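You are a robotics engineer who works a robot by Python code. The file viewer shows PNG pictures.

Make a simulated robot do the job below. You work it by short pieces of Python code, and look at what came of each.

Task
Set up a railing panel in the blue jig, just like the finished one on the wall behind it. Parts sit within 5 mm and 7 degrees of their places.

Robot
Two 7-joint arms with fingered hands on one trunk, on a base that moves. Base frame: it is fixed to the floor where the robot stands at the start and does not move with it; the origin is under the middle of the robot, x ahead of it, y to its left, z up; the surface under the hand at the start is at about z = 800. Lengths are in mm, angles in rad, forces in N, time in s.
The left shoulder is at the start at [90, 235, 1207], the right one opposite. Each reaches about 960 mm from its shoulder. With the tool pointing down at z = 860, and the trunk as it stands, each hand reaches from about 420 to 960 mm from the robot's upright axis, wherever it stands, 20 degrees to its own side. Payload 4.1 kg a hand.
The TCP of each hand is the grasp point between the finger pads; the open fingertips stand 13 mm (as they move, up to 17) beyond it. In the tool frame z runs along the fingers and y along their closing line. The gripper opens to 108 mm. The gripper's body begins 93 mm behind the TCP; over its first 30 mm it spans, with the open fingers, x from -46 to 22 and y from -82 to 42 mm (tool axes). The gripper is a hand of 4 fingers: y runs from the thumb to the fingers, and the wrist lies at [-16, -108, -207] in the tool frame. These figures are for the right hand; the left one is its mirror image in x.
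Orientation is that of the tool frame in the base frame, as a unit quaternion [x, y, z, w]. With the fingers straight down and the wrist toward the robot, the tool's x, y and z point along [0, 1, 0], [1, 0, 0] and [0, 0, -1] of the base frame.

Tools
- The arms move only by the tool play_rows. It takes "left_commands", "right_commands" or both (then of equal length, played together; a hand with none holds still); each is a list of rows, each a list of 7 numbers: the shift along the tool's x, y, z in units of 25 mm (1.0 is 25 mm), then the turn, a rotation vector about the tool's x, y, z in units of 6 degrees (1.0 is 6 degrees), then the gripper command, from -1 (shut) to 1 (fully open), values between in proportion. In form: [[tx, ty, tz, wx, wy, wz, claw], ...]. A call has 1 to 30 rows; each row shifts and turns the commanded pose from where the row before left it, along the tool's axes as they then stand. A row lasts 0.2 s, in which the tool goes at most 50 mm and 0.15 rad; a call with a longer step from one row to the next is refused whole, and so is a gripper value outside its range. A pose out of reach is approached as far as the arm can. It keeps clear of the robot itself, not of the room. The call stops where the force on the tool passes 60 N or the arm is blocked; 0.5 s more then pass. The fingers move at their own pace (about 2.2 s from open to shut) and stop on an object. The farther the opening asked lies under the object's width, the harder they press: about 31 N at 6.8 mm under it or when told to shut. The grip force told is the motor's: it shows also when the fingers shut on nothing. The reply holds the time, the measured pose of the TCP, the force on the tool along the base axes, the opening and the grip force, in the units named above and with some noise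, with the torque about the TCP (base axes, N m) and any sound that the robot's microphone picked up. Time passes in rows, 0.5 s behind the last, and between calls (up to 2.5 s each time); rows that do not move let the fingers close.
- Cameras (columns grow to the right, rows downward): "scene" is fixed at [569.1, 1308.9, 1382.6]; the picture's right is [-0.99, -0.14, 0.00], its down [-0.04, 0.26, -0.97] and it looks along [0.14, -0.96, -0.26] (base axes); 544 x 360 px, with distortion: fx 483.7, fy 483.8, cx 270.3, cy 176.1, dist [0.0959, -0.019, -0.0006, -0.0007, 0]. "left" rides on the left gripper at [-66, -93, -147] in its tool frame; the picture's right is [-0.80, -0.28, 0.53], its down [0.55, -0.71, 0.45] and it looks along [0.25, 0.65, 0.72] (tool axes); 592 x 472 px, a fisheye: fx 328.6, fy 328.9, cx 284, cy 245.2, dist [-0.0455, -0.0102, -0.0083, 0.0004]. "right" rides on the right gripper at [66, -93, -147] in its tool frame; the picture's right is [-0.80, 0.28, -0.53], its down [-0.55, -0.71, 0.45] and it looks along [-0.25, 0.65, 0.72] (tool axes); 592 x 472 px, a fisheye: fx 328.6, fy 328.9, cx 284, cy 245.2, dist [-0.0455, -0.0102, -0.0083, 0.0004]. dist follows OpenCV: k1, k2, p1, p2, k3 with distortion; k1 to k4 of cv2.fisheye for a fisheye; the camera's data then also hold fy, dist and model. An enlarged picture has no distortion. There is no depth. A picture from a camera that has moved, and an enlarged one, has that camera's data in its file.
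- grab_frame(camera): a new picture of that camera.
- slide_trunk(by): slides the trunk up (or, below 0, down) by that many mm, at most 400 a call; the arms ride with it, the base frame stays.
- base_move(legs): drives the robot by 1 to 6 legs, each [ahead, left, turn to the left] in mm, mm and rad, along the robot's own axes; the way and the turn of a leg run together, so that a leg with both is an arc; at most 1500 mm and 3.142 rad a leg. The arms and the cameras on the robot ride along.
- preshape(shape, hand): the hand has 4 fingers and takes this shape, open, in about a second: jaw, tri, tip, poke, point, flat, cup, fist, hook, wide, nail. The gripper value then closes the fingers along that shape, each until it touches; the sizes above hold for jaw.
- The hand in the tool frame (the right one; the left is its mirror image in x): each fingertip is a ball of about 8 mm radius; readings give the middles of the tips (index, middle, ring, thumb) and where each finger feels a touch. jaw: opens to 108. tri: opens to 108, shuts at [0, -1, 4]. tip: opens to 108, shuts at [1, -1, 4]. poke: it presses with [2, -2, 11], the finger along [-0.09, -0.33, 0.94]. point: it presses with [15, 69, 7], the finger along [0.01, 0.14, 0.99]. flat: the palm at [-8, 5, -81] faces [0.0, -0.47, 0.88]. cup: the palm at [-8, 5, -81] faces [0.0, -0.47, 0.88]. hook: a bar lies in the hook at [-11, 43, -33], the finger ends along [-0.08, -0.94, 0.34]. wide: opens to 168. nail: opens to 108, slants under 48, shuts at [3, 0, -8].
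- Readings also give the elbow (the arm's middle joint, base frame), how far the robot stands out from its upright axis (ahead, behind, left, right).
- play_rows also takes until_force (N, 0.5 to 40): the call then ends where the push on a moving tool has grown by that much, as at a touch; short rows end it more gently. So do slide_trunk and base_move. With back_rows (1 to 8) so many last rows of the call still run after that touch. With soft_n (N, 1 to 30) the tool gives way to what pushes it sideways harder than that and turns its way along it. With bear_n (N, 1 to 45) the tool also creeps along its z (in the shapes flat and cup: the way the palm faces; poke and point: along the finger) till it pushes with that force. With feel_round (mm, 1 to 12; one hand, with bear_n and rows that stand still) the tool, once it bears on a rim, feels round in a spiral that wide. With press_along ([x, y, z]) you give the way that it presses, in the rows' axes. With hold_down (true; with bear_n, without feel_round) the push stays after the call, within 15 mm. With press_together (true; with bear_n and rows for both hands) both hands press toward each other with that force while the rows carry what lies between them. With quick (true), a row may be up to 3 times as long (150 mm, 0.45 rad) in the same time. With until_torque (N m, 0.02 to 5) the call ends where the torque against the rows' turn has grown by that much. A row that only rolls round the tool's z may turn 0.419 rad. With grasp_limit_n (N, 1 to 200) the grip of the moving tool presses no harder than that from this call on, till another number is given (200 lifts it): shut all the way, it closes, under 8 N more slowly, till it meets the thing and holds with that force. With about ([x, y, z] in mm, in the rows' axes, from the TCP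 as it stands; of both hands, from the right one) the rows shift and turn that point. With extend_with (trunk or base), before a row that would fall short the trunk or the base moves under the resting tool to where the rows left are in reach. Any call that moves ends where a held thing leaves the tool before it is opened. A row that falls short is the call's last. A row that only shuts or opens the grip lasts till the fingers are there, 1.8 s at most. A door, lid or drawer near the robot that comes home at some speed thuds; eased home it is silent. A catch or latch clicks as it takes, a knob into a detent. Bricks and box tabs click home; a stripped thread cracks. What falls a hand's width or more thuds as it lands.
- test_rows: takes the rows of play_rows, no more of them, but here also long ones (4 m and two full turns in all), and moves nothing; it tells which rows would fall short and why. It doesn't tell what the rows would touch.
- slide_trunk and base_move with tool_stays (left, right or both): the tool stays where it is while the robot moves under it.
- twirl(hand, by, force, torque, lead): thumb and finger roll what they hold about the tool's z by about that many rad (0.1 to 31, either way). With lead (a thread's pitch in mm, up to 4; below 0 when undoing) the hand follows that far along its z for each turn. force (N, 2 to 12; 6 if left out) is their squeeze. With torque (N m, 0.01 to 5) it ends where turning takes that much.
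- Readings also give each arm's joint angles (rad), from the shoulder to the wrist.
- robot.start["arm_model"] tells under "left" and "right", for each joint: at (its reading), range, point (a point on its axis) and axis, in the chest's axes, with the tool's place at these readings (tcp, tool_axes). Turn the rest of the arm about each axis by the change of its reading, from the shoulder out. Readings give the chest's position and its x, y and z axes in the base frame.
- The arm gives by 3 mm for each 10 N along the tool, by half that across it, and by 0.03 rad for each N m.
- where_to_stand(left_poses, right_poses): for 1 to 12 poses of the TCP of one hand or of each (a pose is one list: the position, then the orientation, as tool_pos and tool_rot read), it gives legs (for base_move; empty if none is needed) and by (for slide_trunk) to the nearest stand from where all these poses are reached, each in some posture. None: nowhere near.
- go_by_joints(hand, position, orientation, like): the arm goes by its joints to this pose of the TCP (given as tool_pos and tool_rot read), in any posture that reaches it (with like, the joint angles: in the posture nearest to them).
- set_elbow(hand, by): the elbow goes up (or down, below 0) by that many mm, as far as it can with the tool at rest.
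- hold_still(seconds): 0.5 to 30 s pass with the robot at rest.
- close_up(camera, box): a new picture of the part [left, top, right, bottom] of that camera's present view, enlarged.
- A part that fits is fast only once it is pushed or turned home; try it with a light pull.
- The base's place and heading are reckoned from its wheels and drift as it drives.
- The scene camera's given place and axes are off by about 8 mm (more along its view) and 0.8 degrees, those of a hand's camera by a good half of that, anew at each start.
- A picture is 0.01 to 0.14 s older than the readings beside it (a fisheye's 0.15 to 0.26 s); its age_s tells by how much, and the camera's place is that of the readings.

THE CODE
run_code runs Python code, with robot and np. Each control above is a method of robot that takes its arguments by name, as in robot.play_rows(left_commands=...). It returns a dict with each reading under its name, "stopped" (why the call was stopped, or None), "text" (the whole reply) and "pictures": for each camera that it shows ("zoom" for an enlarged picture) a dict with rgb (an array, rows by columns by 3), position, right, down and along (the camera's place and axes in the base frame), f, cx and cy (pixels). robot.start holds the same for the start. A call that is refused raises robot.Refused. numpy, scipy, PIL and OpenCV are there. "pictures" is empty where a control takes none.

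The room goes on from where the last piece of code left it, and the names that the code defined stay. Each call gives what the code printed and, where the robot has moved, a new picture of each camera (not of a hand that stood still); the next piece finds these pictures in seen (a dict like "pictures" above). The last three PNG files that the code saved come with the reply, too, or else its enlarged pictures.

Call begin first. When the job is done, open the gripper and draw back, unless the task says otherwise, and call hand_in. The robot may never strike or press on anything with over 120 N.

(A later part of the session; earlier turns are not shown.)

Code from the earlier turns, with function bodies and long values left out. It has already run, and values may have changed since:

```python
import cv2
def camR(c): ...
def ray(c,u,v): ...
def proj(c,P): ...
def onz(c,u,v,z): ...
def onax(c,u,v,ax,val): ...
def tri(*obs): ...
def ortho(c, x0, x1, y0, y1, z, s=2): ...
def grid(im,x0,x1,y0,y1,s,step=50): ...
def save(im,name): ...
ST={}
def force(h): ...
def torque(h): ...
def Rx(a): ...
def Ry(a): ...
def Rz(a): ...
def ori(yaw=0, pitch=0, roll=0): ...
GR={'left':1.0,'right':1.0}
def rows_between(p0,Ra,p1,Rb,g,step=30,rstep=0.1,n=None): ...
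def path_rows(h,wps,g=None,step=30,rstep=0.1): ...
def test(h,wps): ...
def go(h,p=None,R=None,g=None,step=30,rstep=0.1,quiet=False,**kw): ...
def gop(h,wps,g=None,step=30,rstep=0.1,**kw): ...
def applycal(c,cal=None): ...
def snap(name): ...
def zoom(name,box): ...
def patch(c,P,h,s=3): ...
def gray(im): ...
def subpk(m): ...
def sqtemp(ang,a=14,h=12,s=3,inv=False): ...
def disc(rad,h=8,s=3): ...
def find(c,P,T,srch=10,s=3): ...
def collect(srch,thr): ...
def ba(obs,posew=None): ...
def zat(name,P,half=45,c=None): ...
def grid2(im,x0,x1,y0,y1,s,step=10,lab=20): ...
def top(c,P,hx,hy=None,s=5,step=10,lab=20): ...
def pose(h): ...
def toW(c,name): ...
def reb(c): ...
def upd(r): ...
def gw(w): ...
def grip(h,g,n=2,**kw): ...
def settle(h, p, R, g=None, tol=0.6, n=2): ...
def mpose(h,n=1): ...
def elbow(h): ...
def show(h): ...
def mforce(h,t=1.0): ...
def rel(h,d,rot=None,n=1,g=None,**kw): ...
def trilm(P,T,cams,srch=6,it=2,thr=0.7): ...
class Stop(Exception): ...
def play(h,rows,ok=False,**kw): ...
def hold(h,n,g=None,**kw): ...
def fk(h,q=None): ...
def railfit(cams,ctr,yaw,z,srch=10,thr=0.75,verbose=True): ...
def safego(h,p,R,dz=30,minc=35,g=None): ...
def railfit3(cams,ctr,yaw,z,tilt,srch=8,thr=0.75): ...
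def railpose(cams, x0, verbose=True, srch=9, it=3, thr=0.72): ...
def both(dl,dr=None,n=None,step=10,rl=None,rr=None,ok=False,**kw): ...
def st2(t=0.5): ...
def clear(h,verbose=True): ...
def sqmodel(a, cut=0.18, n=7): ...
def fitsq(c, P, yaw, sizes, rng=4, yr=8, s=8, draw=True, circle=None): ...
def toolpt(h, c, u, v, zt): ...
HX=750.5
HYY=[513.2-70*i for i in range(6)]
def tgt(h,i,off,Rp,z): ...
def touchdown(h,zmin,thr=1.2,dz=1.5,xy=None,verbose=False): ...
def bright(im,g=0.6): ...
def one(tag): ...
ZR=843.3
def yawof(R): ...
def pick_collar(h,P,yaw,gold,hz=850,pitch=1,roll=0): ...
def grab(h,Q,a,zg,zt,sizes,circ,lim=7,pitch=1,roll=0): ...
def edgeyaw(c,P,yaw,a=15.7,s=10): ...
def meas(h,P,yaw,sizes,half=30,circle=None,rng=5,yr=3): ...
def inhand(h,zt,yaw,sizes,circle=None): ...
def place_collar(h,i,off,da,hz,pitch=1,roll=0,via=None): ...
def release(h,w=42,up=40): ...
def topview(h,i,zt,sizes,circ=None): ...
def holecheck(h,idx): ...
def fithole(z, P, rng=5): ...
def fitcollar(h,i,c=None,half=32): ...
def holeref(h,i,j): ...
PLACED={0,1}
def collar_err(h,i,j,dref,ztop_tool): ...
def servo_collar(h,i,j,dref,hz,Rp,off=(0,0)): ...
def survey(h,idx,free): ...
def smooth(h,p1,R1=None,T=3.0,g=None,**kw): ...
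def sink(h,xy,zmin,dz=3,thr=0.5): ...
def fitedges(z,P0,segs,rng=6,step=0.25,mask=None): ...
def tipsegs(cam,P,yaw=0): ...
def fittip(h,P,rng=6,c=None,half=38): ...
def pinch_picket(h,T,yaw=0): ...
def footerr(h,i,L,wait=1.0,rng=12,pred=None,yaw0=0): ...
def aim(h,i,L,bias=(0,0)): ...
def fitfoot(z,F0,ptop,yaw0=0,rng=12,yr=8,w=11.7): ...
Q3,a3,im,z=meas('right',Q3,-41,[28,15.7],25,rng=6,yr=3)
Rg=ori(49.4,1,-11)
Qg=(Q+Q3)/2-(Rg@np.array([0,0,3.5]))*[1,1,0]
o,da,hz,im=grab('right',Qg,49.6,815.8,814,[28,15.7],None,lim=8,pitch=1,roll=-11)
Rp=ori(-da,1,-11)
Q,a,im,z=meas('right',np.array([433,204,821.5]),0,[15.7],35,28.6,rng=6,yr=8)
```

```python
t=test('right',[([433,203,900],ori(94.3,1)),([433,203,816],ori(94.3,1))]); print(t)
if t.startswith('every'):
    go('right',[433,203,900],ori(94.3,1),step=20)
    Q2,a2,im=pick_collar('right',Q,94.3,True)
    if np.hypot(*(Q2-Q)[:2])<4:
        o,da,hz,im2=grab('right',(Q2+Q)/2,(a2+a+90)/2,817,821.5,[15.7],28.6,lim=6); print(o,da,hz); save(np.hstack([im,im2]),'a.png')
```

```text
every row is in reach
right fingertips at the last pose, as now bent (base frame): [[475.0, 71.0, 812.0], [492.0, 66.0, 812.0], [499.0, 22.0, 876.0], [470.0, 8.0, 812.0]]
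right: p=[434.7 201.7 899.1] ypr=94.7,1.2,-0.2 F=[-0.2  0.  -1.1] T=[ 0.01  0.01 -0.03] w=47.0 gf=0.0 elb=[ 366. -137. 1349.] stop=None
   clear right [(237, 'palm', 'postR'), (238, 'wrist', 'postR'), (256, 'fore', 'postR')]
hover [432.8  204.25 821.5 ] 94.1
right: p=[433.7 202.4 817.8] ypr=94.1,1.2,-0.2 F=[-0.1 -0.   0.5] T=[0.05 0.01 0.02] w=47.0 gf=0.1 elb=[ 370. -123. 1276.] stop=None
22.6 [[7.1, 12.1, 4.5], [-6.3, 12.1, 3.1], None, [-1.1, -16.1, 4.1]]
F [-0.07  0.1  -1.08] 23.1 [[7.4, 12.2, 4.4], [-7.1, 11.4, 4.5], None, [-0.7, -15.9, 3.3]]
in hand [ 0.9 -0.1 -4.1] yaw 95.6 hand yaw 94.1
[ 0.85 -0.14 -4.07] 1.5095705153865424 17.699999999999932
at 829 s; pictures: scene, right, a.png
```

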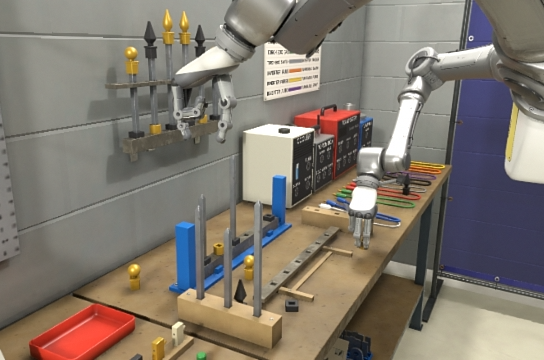

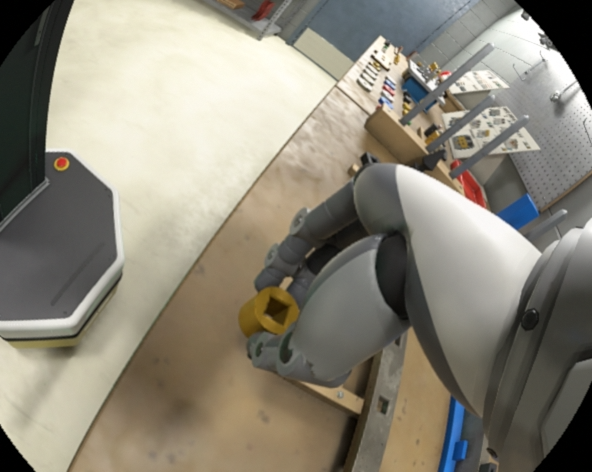

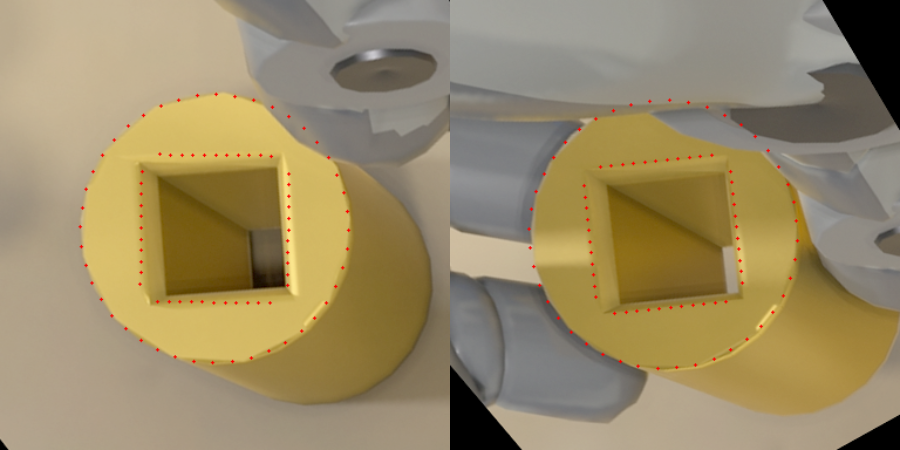

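```python
Rp=ori(-da,1)
gop('right',[([450,203,920],None),([600,225,930],ori(30,1)),([700,233,925],Rp)],step=20); clear('right')
im=servo_collar('right',4,3,np.array([0,-70.]),hz,Rp,o[:2]); save(im,'a.png'); clear('right')
rel('right',[0,0,0.7]); release('right',42,50); PLACED.add(4)
gop('right',[([750,220,1000],ori(0)),([790,170,1020],ori(0,-5))],step=15); upd(robot.hold_still(seconds=0.5))
survey('right',[4,5],[3])
```

```text
right: p=[700.9 233.9 923. ] ypr=-1.2,0.9,0.1 F=[-0.4 -0.3  0.3] T=[ 0.   -0.03  0.01] w=20.9 gf=5.9 elb=[ 377.  -46. 1166.] stop=None
   clear right [(91, 'palm', 'postR'), (111, 'palm', 'P2'), (127, 'cam', 'P2')]
   clear right [(60, 'palm', 'postR'), (86, 'cam', 'P2'), (97, 'palm', 'P2')]
  err [-0.7 -0.6] yaw 0.2 p [750.5 232.8 866.4] F [ 0.8 -0.4 -0.3]
  err [-1.4  0.2] yaw -0.0 p [751.9 232.9 865.7] F [-0.2  0.5 -0.1]
  err [-0.7  0. ] yaw 0.1 p [751.3 232.2 864.9] F [ 0.3 -0.8 -0.7]
  err [ 0.6 -0. ] yaw 0.2 p [752.  233.4 862.3] F [ 0.3  0.1 -0.8]
  err [ 0.7 -0.5] yaw 0.3 p [751.1 232.7 861.9] F [ 0.9 -0.4  2.5]
  final F [ 0.5 -0.2  2.7]
   clear right [(56, 'palm', 'postR'), (84, 'cam', 'P2'), (89, 'wrist', 'postR')]
right: p=[ 789.6  169.2 1019.8] ypr=0.1,-5.1,-0.2 F=[-0.   0.9 -0.6] T=[-0.    0.03 -0.01] w=42.5 gf=0.1 elb=[ 412.  -41. 1250.] stop=None
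 hole 3 [ 0.5 -0.9]
 collar 4 [-0.2 -0.2]
 collar 5 [ 0.7 -1.4]
at 852 s; pictures: scene, right, a.png
```

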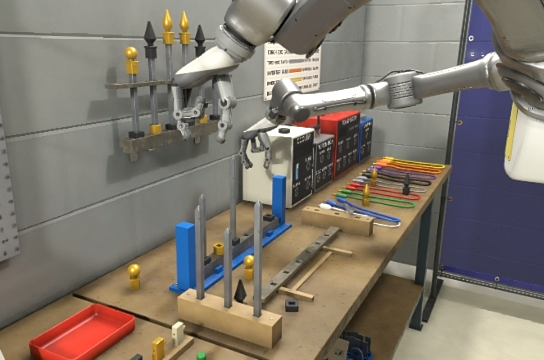

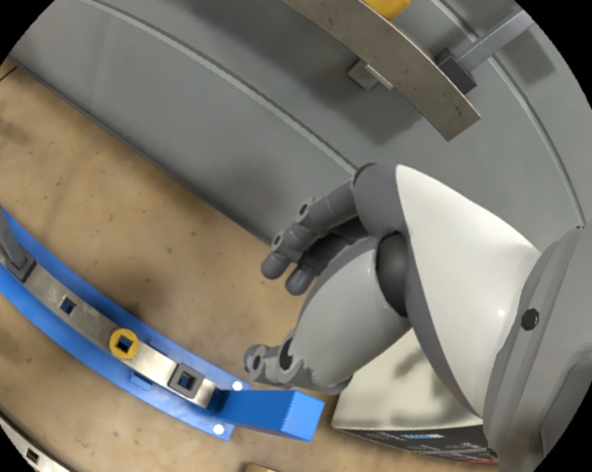

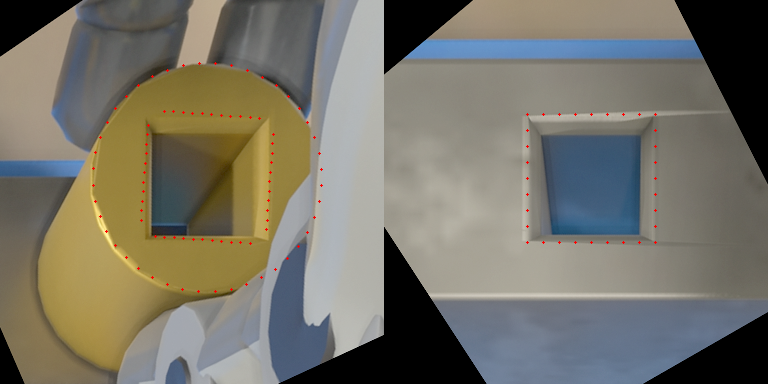

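```python
wp=[([620,250,1000],ori(10)),([520,500,930],ori(28.5,1))]
t=test('right',wp+[([495,529,815],ori(28.5,1))]); print(t)
if t.startswith('every'):
    gop('right',wp,step=22,g=gw(44)); upd(robot.hold_still(seconds=0.5)); clear('right')
    Q,a,im0,z=meas('right',np.array([495,529.3,814]),28.5,[28,15.7],35,rng=6,yr=4); print(Q,a)
    Q2,a2,im=pick_collar('right',Q,a,False); save(np.hstack([cv2.resize(bright(im0),(450,450)),im]),'a.png')
```

```text
every row is in reach
right fingertips at the last pose, as now bent (base frame): [[670.0, 341.0, 811.0], [673.0, 321.0, 812.0], [638.0, 298.0, 876.0], [615.0, 320.0, 812.0]]
right: p=[522.8 501.  930.4] ypr=28.2,1.1,-0.2 F=[-0.1 -0.8  0.1] T=[-0.02  0.02 -0.02] w=43.1 gf=0.0 elb=[ 389.   96. 1135.] stop=None
   clear right [(127, 'palm', 'L3'), (142, 'palm', 'L2'), (149, 'cam', 'L3')]
[496.35 530.8  814.  ] 28.2
   clear right [(103, 'palm', 'L3'), (128, 'palm', 'L2'), (144, 'cam', 'L3')]
hover [496. 530. 814.] 28.1
at 860 s; pictures: scene, right, a.png
```

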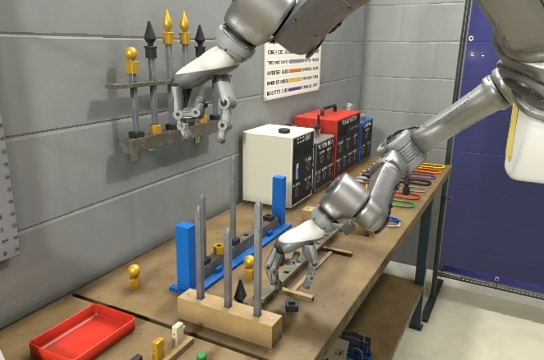

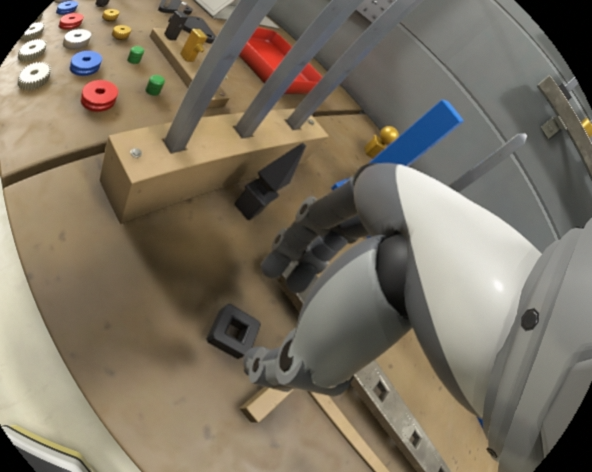

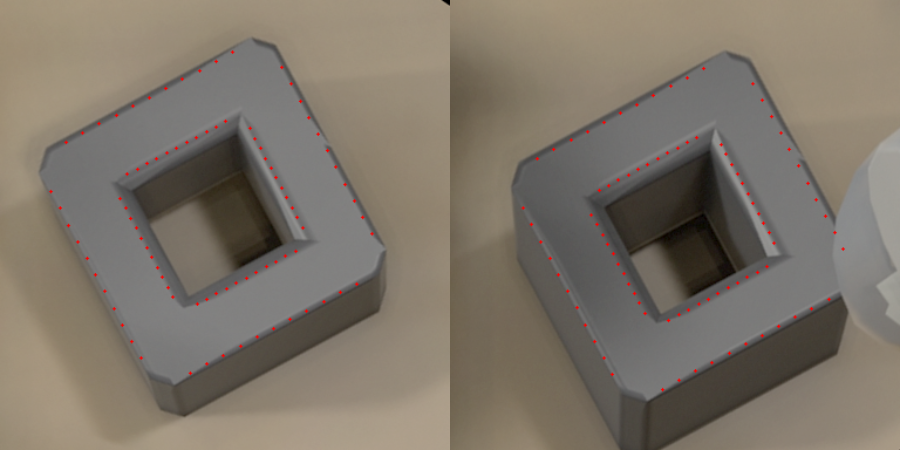

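```python
o,da,hz,im=grab('right',(Q2+Q)/2,(a+a2)/2,816,814,[28,15.7],None,lim=7); print(o,da,hz)
Rp=ori(-da,1)
gop('right',[([505,515,930],None),([600,290,935],ori(5,1)),([700,275,930],Rp),([760,270,925],Rp)],step=20); clear('right')
dref,im1=holeref('right',3,2); print(dref)
im=servo_collar('right',3,2,dref,hz,Rp,o[:2]); save(np.vstack([im1,im]),'a.png'); clear('right')
```

```text
right: p=[496.6 530.5 815. ] ypr=28.2,1.3,0.2 F=[ 0.8 -0.1 -0.4] T=[-0.03  0.04  0.  ] w=44.6 gf=0.0 elb=[ 352.  131. 1080.] stop=None
20.6 [[9.3, 11.0, 5.0], [-9.7, 12.5, 4.2], None, [-1.4, -16.1, 3.4]]
F [ 0.03 -0.21 -0.59] 20.4 [[9.8, 10.6, 4.9], [-9.4, 11.1, 4.2], None, [-0.7, -17.0, 3.9]]
in hand [-1.  -1.4  1. ] yaw 31.3 hand yaw 28.2
[-0.96 -1.39  1.  ] 3.0791799600958747 15.299999999999955
right: p=[760.4 270.4 926.1] ypr=-3.1,0.9,-0.1 F=[ 0.7 -0.6 -0.6] T=[-0.01 -0.03  0.03] w=20.6 gf=6.6 elb=[ 404.   19. 1176.] stop=None
   clear right [(55, 'cam', 'P2'), (58, 'palm', 'P2'), (80, 'wrist', 'P2')]
hole [ 1.1 -1. ] ref [ 0.9 -0.9]
[  0.23 -70.1 ]
   clear right [(25, 'palm', 'P2'), (59, 'cam', 'P2'), (59, 'wrist', 'P2')]
  err [-1.1  1.5] yaw 1.3 p [752.  302.1 865.5] F [ 0.4 -0.2 -0.7]
  err [-0.3  0.4] yaw 0.1 p [754.  301.1 863.6] F [ 0.9  0.7 -0.8]
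  err [ 0.3 -0.8] yaw 0.6 p [754.2 301.1 861.5] F [-0.2  0.2 -1.1]
  err [ 1.3 -0.5] yaw -0.4 p [754.4 301.3 859.3] F [ 0.  -0.4 -0.6]
  err [-0.3  0.7] yaw 0.4 p [753.7 303.  860.5] F [ 0.5  0.4 -0.7]
  err [ 0.3 -0.7] yaw -0.0 p [753.5 301.3 859.4] F [ 0.4 -0.1  0.6]
  final F [-0.6 -0.3  1. ]
   clear right [(28, 'palm', 'P2'), (54, 'cam', 'P2'), (59, 'wrist', 'P2')]
at 885 s; pictures: scene, right, a.png
```

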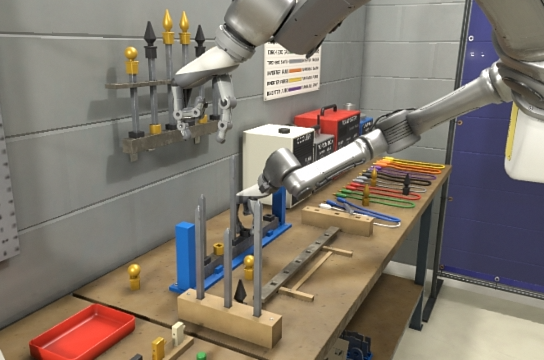

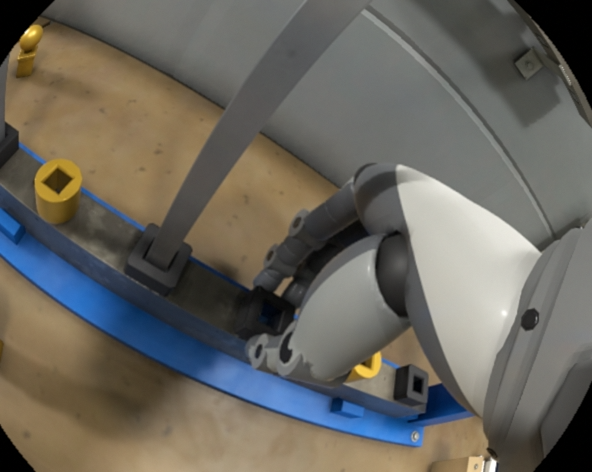

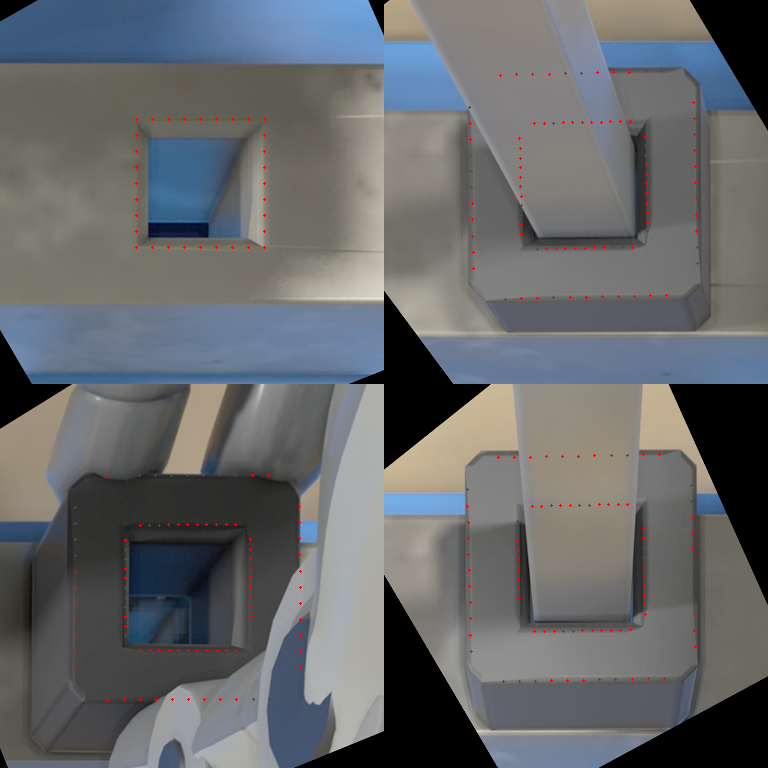

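```python
release('right',42,50); PLACED.add(3)
gop('right',[([750,270,1000],ori(0)),([790,235,1020],ori(0,-5))],step=15); upd(robot.hold_still(seconds=0.5))
c=snap('right')
for i in (2,3,4,5):
    N,_=fitcollar('right',i,c,28); print(i,(N[:2]-[HX,HYY[i]]).round(1))
z=zat('right',[HX,303,855],26,c); save(bright(np.hstack([top(z,[HX,303,857.6],24,30,10,5,10),top(z,[HX,303,ZR],24,30,10,5,10)])),'b.png')
go('right',[640,180,1040],ori(0),step=25,quiet=True)
upd(robot.preshape(shape='tip',hand='right')); GR['right']=1
go('right',[600,-50,1000],ori(0),step=25,g=gw(36)); upd(robot.hold_still(seconds=0.5))
cA=snap('right'); zA1=zat('right',[533,5,858],30,cA)
go('right',[640,-130,960],ori(20),step=20); upd(robot.hold_still(seconds=0.5))
cB=snap('right'); zB1=zat('right',[533,5,858],30,cB); zB2=zat('right',[622,-195,812],45,cB)
go('right',[620,-250,960],ori(10),step=20); upd(robot.hold_still(seconds=0.5))
cC=snap('right'); zC2=zat('right',[622,-195,812],45,cC)
save(np.vstack([np.hstack([zA1['rgb'],zB1['rgb']]),np.hstack([zB2['rgb'],zC2['rgb']])]),'a.png')
```

```text
right: p=[ 790.4  233.8 1021.2] ypr=-0.0,-5.2,0.2 F=[-0.3 -0.3  0.1] T=[-0.01 -0.   -0.02] w=42.1 gf=0.0 elb=[ 424.    5. 1241.] stop=None
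2 [ 0.5 -2.1]
3 [ 0.8 -2.6]
4 [ 0.1 -3. ]
5 [ 1.6 -4.2]
right: p=[599.1 -48.6 999.2] ypr=-0.2,0.3,0.2 F=[-0.  -1.2 -0.5] T=[ 0.01 -0.02 -0.03] w=36.4 gf=0.1 elb=[ 205. -247. 1279.] stop=None
right: p=[ 643.6 -127.9  957.6] ypr=20.3,0.2,0.2 F=[-0.7 -0.  -0.5] T=[-0.   -0.02 -0.03] w=36.4 gf=0.1 elb=[ 232. -241. 1302.] stop=None
right: p=[ 617.2 -250.7  960.3] ypr=10.1,-0.2,-0.0 F=[ 0.1 -0.5  0.2] T=[ 0.02 -0.02  0.03] w=36.4 gf=0.1 elb=[ 200. -255. 1317.] stop=None
at 902 s; pictures: scene, right, b.png, a.png
```

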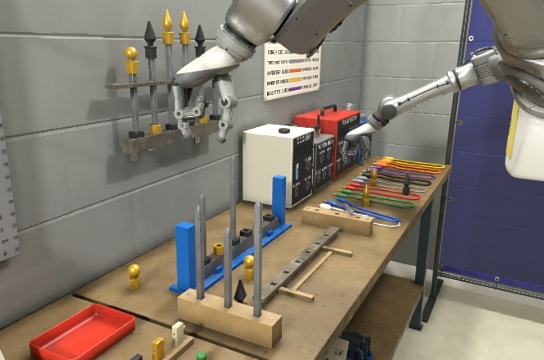

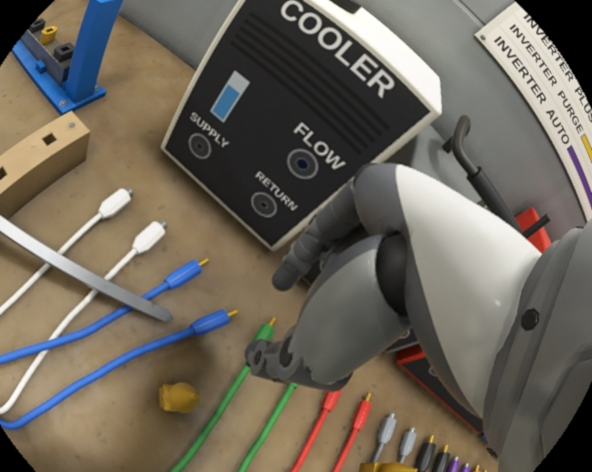

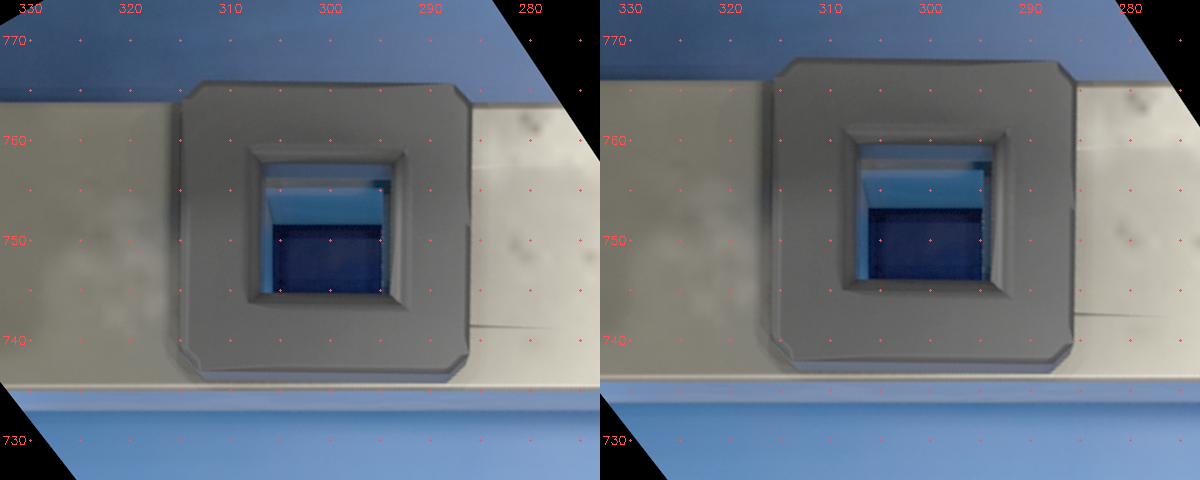

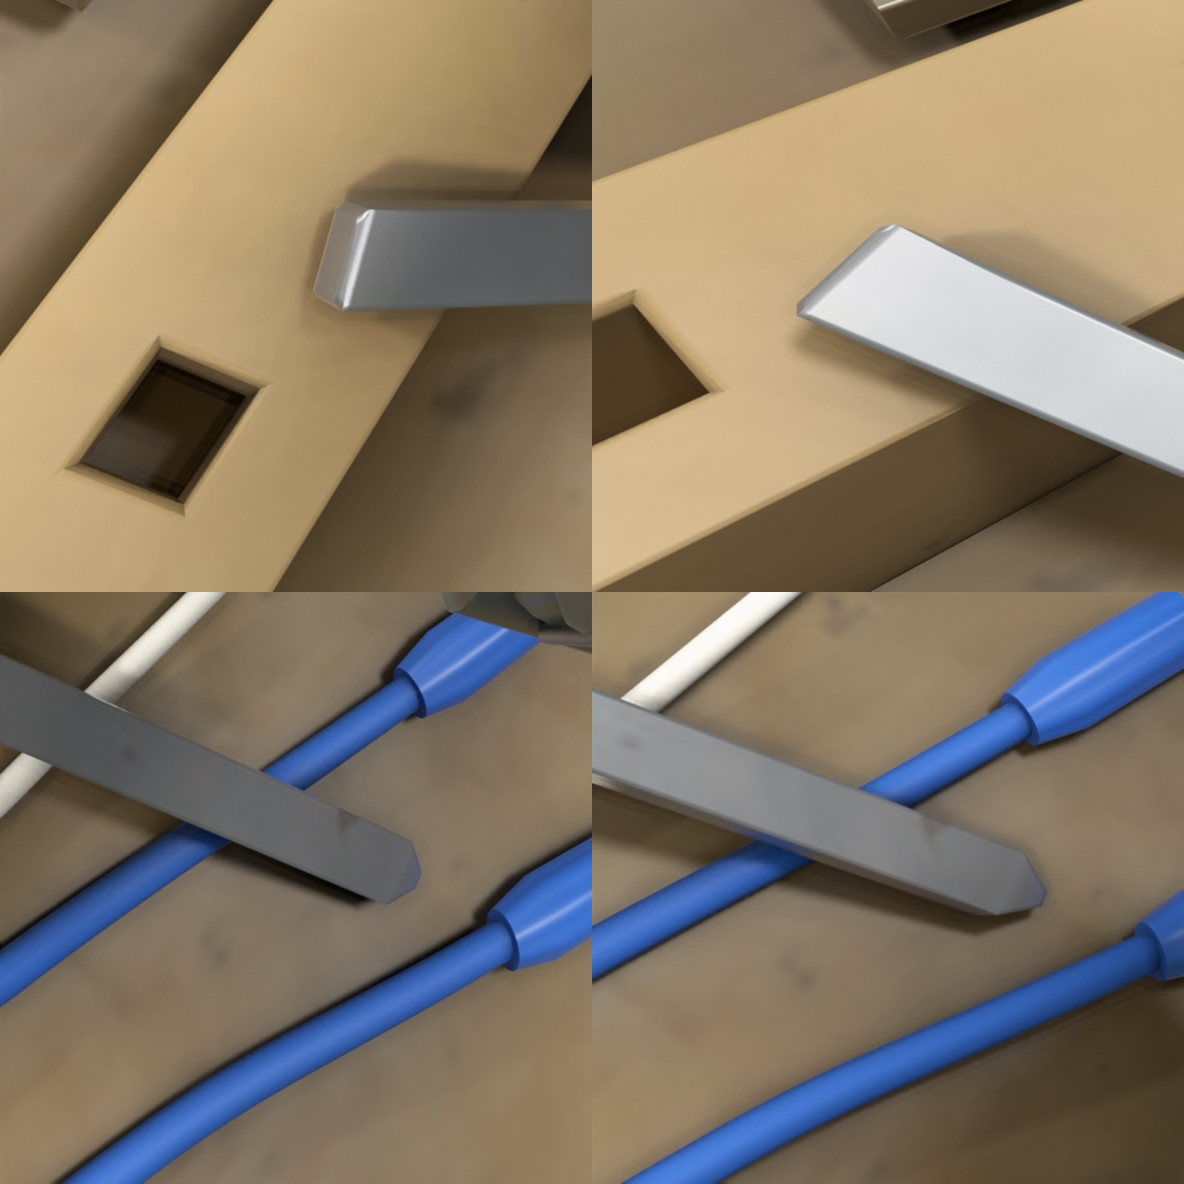

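```python
f1=tri((zA1,374,209),(zB1,306,226)); f2=tri((zA1,346,309),(zB1,208,314)); tp=tri((zB2,420,286),(zC2,454,303)); tb=tri((zB2,411,249),(zC2,434,263)); tb2=tri((zB2,389,311),(zC2,402,320))
print(f1,f2,tp,tb,tb2,sep='\n')
print('rack top',tri((zA1,184,513),(zB1,130,391)),tri((zA1,270,385),(zB1,45,291)))
Ft=(f1[0]+f2[0])/2; Tb=onz(zB2,411,249,811.7); Tb2=onz(zB2,389,311,811.7); print(Tb,Tb2,onz(zC2,434,263,811.7),onz(zC2,402,320,811.7))
```

```text
(array([539.18,   5.6 , 865.61]), array([0.1, 0.1]))
(array([528.38,   1.44, 863.65]), array([0.18, 0.18]))
(array([ 632.12, -215.35,  809.61]), array([0.1, 0.1]))
(array([ 634.  , -207.62,  813.76]), array([0.21, 0.21]))
(array([ 621.87, -210.26,  816.61]), array([0.62, 0.62]))
rack top (array([511.23,   4.43, 843.39]), array([7.81, 7.81])) (array([519.38,   4.89, 876.68]), array([1.83, 1.83]))
[ 634.9  -208.42  811.7 ] [ 623.97 -212.25  811.7 ] [ 634.59 -207.6   811.7 ] [ 622.95 -210.24  811.7 ]
at 902 s; pictures: none, as the robot has not moved
```

```python
PP=np.array([616.7,-181.7,812.5]); Rg=ori(24.1,1.5); Pg=PP-Rg@np.array([0.7,-0.6,3.6])
go('right',Pg+[0,0,100],Rg,step=20,g=gw(30)); go('right',Pg+[0,0,30],Rg,step=12); upd(robot.hold_still(seconds=0.5))
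c=snap('right'); z=zat('right',PP,55,c); im=bright(z['rgb']).copy()
u=np.array([533.8,3.5,864.6])-np.array([629.1,-209.6,811.7]); u/=np.linalg.norm(u); v=Rz(24.1)@np.array([1,0,0.])
for s_ in np.arange(0,90,4):
    for sg in(-6,6):
        q=proj(z,np.array([629.1,-209.6,811.7])+u*s_+v*sg)[0]; cv2.circle(im,(int(q[0]),int(q[1])),1,(255,0,0),-1)
save(im,'a.png')
```

```text
right: p=[ 616.8 -184.2  916.5] ypr=23.8,1.6,-0.1 F=[-0.7 -0.2  0.2] T=[ 0.   -0.01  0.01] w=28.6 gf=0.0 elb=[ 219. -246. 1295.] stop=None
right: p=[ 617.2 -179.6  846.3] ypr=24.4,1.5,0.0 F=[ 0.5  1.  -0.7] T=[-0.02  0.    0.  ] w=28.6 gf=0.0 elb=[ 231. -232. 1242.] stop=None
at 906 s; pictures: scene, right, a.png
```

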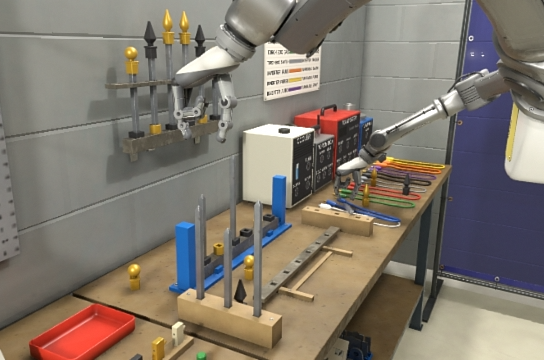

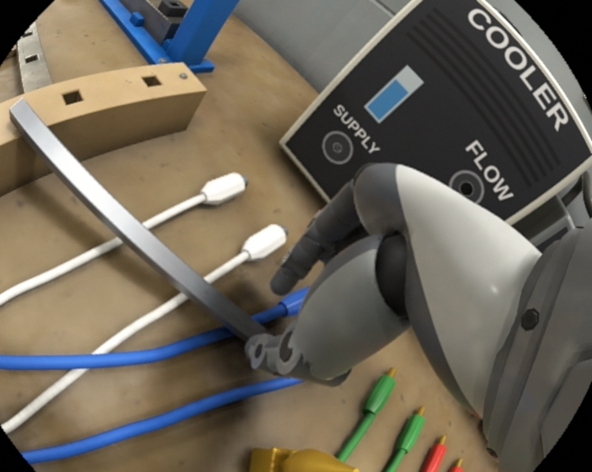

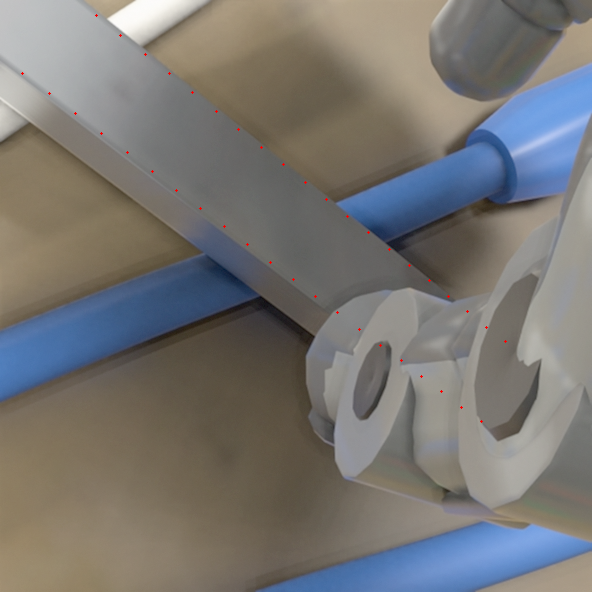

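```python
r=go('right',Pg+[0,0,6],Rg,step=4,until_force=4)
settle('right',Pg,Rg,n=3,tol=0.8); F=mforce('right',0.5); show('right'); print(F,ST.get('right_touch'),Pg)
hold('right',8,-1,grasp_limit_n=15); show('right'); print(ST.get('right_touch'),ST['right_fingertips'])
rel('right',[0,0,20],n=5); F=mforce('right',2); show('right'); print(F,ST.get('right_touch'))
z=zoom('right',[200,230,340,370]); save(bright(z['rgb']),'a.png')
zs=zat('scene',[590,-120,840],22); save(zs['rgb'],'b.png')
```

```text
right: p=[ 620.4 -183.4  820.1] ypr=23.8,1.5,0.3 F=[-0.2 -0.6  0.5] T=[ 0.    0.02 -0.01] w=28.6 gf=0.0 elb=[ 239. -220. 1221.] stop=None
right: p=[ 617.9 -181.4  816.5] ypr=24.5,1.6,-0.2 F=[ 0.1 -0.2  0. ] T=[-0.02 -0.01  0.01] w=28.6 gf=0.0 elb=[ 233. -220. 1220.] stop=None
[ 0.54 -0.01 -0.01] None [ 617.45 -182.13  816.11]
right: p=[ 617.1 -182.8  814.8] ypr=24.3,1.8,-0.4 F=[-1.  -0.1 -0.2] T=[-0.02 -0.01  0.01] w=4.6 gf=15.2 elb=[ 234. -217. 1215.] stop=None
[[5.1, 4.7, 4.8], None, None, [2.0, -6.2, 2.6]] [[8.1, 9.6, 5.1], [-8.6, -2.3, -63.3], [-27.1, -5.7, -71.4], [1.3, -11.0, 3.4]]
right: p=[ 618.3 -181.7  835.2] ypr=24.3,1.8,-0.4 F=[ 0.5  0.2 -2.4] T=[-0.02 -0.03 -0.01] w=4.7 gf=14.9 elb=[ 231. -223. 1232.] stop=None
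[ 0.11  0.1  -2.  ] [[6.8, 5.1, 5.9], None, None, [1.8, -6.0, 2.7]]
at 918 s; pictures: scene, right, a.png, b.png
```

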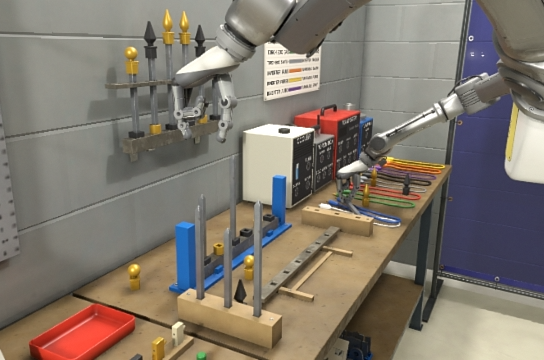

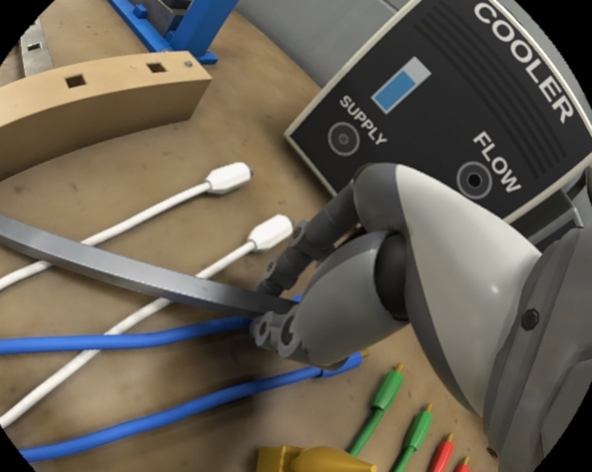

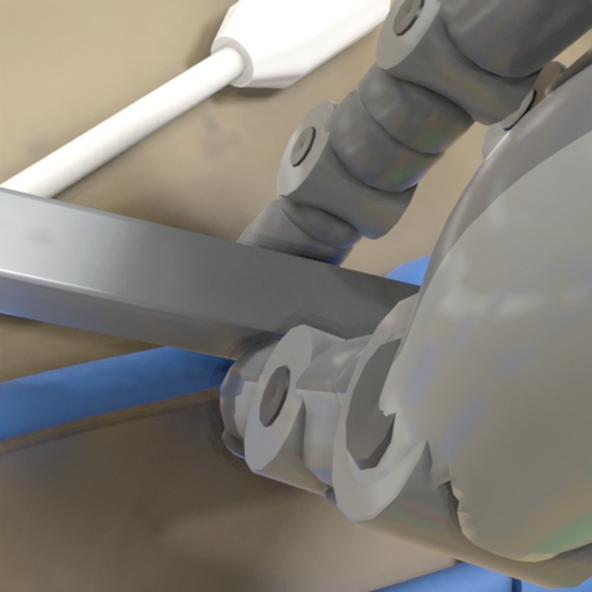

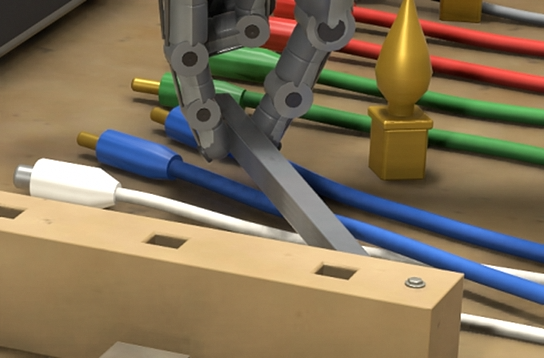

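```python
c=snap('right'); save(grid(ortho(c,380,760,-280,60,815,2.5),380,760,-280,60,2.5),'a.png')
print(mforce('right',1),ST.get('right_touch'),ST['right_fingertips'],torque('right'))
zs=zoom('scene',[320,180,420,246])
cl=snap('left'); print(proj(cl,[500,-50,810]))
```

```text
[ 0.06  0.34 -1.73] [[5.9, 5.6, 4.3], None, None, [2.4, -6.5, 3.2]] [[8.1, 9.6, 5.1], [-8.6, -2.3, -63.3], [-27.1, -5.7, -71.4], [1.3, -11.0, 3.4]] [-0.02 -0.02 -0.03]
[[658.04 220.38]]
at 919 s; pictures: scene, a.png
```

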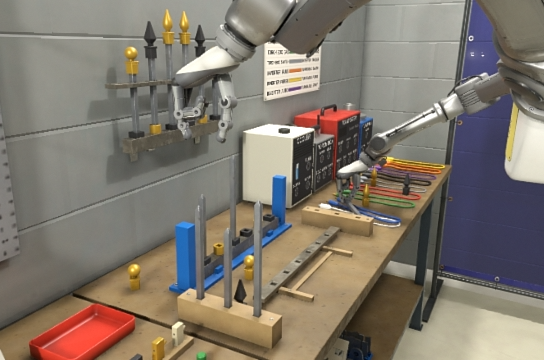

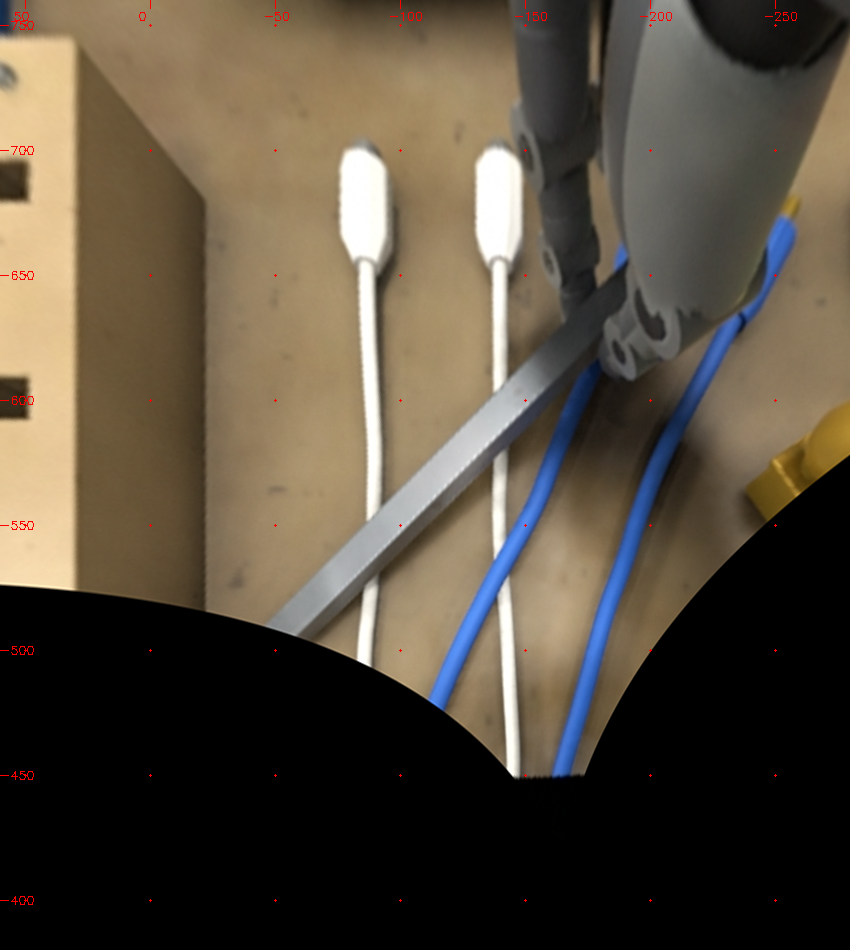

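```python
for k in range(4):
    p,R=pose('right'); R1=Rz(5)@R; piv=np.array([3,0,3.6]); p1=p+R@piv-R1@piv
    go('right',p1,R1,rstep=0.02,quiet=True); F=mforce('right',1); ft=np.array(ST['right_fingertips'])
    print(round(yawof(pose('right')[1]),1),F.round(1),torque('right').round(2),ST['right_width'],ST.get('right_touch'),ft[[0,3]].tolist())
    if ft[0,0]-ft[3,0]<2.5: break
c=snap('right'); save(grid(ortho(c,380,760,-280,60,815,2),380,760,-280,60,2),'a.png')
```

```text
29.0 [ 0.5  0.  -1.5] [-0.04 -0.04 -0.07] 4.7 [[6.1, 5.1, 5.0], None, None, [2.4, -5.7, 2.6]] [[6.6, 9.8, 5.0], [1.3, -11.0, 3.4]]
34.3 [ 0.3  0.2 -1.7] [-0.01 -0.01 -0.03] 4.7 [[5.8, 4.6, 5.0], None, None, [1.3, -5.7, 3.5]] [[6.6, 9.8, 5.0], [1.3, -11.0, 3.4]]
39.1 [ 0.1  0.4 -1.8] [-0.05 -0.05 -0.06] 4.7 [[6.3, 5.3, 4.9], None, None, [2.2, -6.3, 3.0]] [[6.6, 9.8, 5.0], [1.3, -11.0, 3.4]]
44.4 [ 0.2 -0.  -1.5] [-0.05  0.02 -0.01] 4.7 [[6.4, 4.5, 4.7], None, None, [2.5, -6.1, 2.7]] [[6.6, 9.8, 5.0], [1.3, -11.0, 3.4]]
at 929 s; pictures: scene, right, a.png
```

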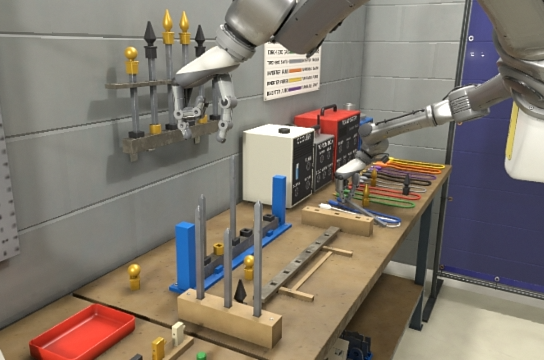

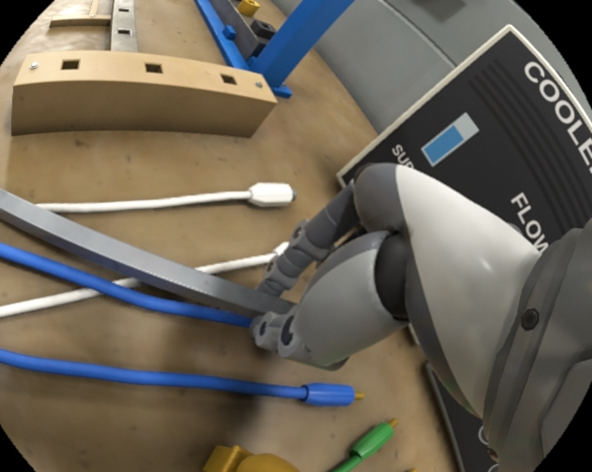

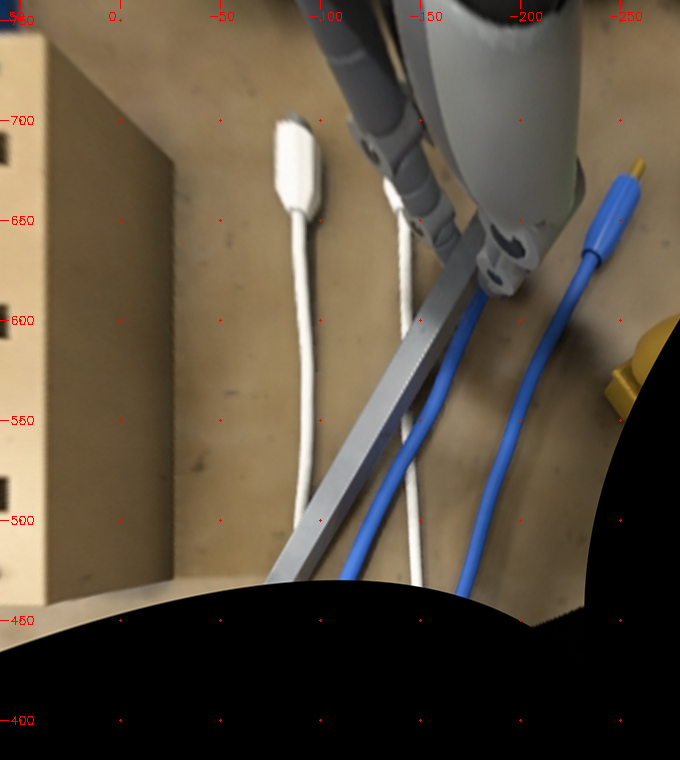

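```python
p0,R=pose('right'); dirf=np.array([-0.87,0.5,0])
for k in range(1,7):
    p1=p0+dirf*60*k/7+[0,0,(1000-p0[2])*k/6]
    smooth('right',p1,R,T=1.6); F=mforce('right',0.5); ft=np.array(ST['right_fingertips'])
    print(pose('right')[0].round(1),F.round(1),torque('right').round(2),ST['right_width'],ST.get('right_touch'),ft[[0,3]].tolist())
    if ST['right_width']<2.5 or not ST.get('right_touch'): break
zs=zoom('scene',[310,120,440,230])
z=zoom('right',[200,230,340,370]); save(bright(z['rgb']),'a.png'); save(zs['rgb'],'b.png')
```

```text
[ 611.8 -177.6  862.7] [-0.8 -0.1 -1.9] [-0.04 -0.04 -0.05] 4.7 [[6.5, 5.2, 4.7], None, None, [2.2, -5.4, 3.5]] [[6.6, 9.8, 5.0], [1.3, -11.0, 3.4]]
[ 604.3 -171.6  891.8] [ 0.2 -0.1 -1.5] [-0.02 -0.03 -0.04] 4.7 [[6.3, 4.3, 5.0], None, None, [1.2, -5.7, 4.5]] [[8.5, 10.2, 4.4], [1.3, -11.0, 3.4]]
[ 599.  -168.7  917.7] [-0.   0.4 -1.8] [-0.01 -0.03 -0.05] 4.7 [[5.5, 5.0, 4.6], None, None, [1.7, -6.3, 2.5]] [[8.5, 10.2, 4.4], [1.3, -11.0, 3.4]]
[ 590.4 -164.5  945.7] [-0.2  0.3 -1.9] [ 0.   -0.1  -0.02] 4.7 [[6.6, 4.7, 5.0], None, None, [1.6, -6.1, 2.5]] [[8.5, 10.2, 4.4], [1.3, -11.0, 3.4]]
[ 581.6 -159.2  974. ] [ 0.1 -0.2 -1.8] [ 0.   -0.1  -0.03] 4.7 [[5.9, 5.0, 4.1], None, None, [1.7, -7.1, 3.2]] [[8.5, 10.2, 4.4], [1.3, -11.0, 3.4]]
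[ 575.4 -154.6  998.9] [ 0.1 -0.2 -2. ] [-0.05 -0.07  0.  ] 4.8 [[5.4, 4.2, 4.4], None, None, [1.5, -5.8, 3.4]] [[8.5, 10.2, 4.4], [0.7, -11.4, 2.5]]
at 945 s; pictures: scene, right, a.png, b.png
```

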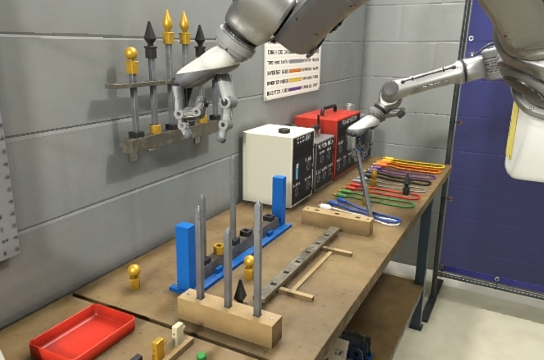

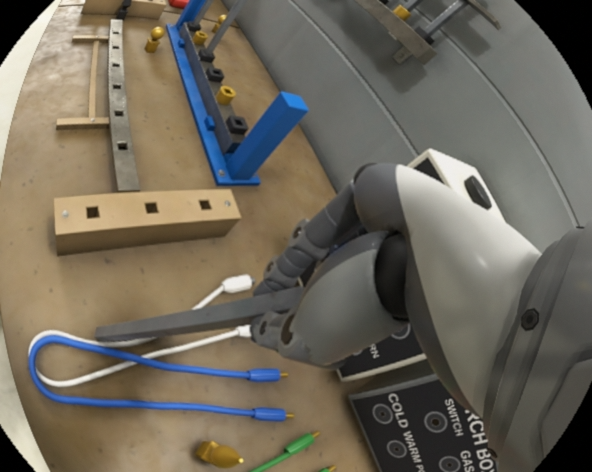

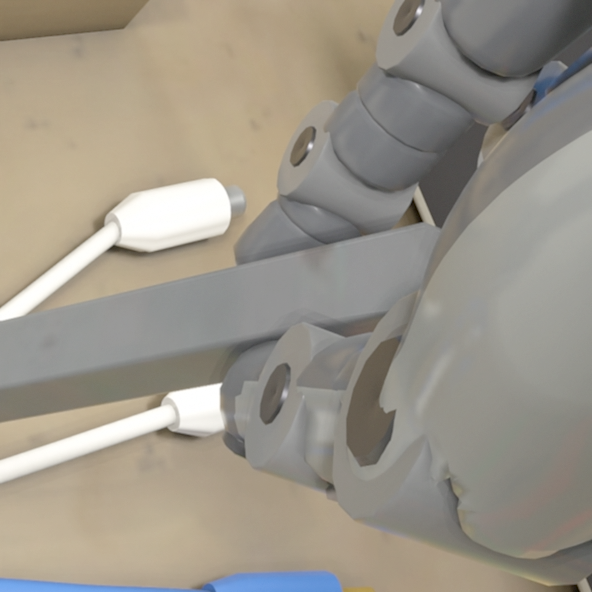

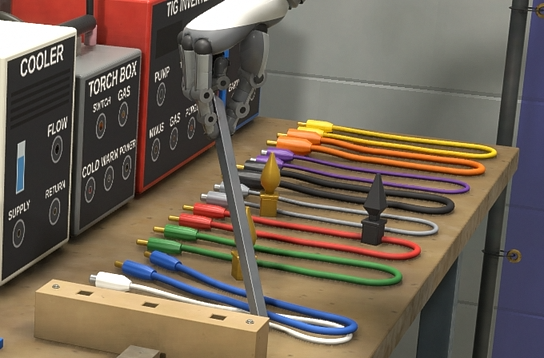

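```python
c=snap('right'); Ff=onz(c,99,333,803); print('foot about',Ff)
p0,R=pose('right')
for k,(fr,zz) in enumerate([(0.3,1009),(0.55,1016),(0.75,1021),(0.8,1028)]):
    p1=np.array([*(p0[:2]+(Ff[:2]-p0[:2])*fr),zz]); smooth('right',p1,R,T=1.6); F=mforce('right',0.5); ft=np.array(ST['right_fingertips'])
    print(pose('right')[0].round(1),F.round(1),torque('right').round(2),ST['right_width'],ST.get('right_touch'),ft[[0,3]].tolist())
    if ST['right_width']<2.5 or not ST.get('right_touch'): break
zs=zoom('scene',[310,110,440,230]); p,R=pose('right'); c=snap('right'); z=zat('right',p-[0,0,215],50,c)
z2=zoom('right',[200,230,340,370]); save(bright(np.hstack([z['rgb'],z2['rgb']])),'a.png'); save(zs['rgb'],'b.png')
```

```text
foot about [ 499.92 -103.44  803.  ]
[ 552.8 -141.5 1009.9] [-0.3  0.1 -2.6] [ 0.01 -0.04 -0.02] 4.9 [[5.7, 5.3, 5.3], None, None, [1.5, -5.8, 2.7]] [[8.5, 10.2, 4.4], [0.3, -11.5, 2.8]]
[ 533.5 -125.7 1016.6] [-0.1  0.  -2.6] [-0.01 -0.08 -0.02] 4.9 [[5.6, 5.1, 5.1], None, None, [2.0, -5.3, 2.5]] [[8.5, 10.2, 4.4], [0.3, -11.5, 2.8]]
[ 517.8 -115.8 1020.4] [ 0.4  0.4 -2.6] [ 0.   -0.04  0.  ] 4.9 [[6.1, 5.1, 4.6], None, None, [2.0, -6.0, 2.7]] [[8.5, 10.2, 4.4], [0.8, -10.6, 3.3]]
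[ 516.  -113.8 1028.3] [-0.  -0.1 -2.6] [-0.05 -0.06 -0.03] 4.9 [[6.5, 5.3, 5.0], None, None, [1.9, -5.9, 2.8]] [[8.5, 10.2, 4.4], [0.8, -10.6, 3.3]]
at 955 s; pictures: scene, right, a.png, b.png
```

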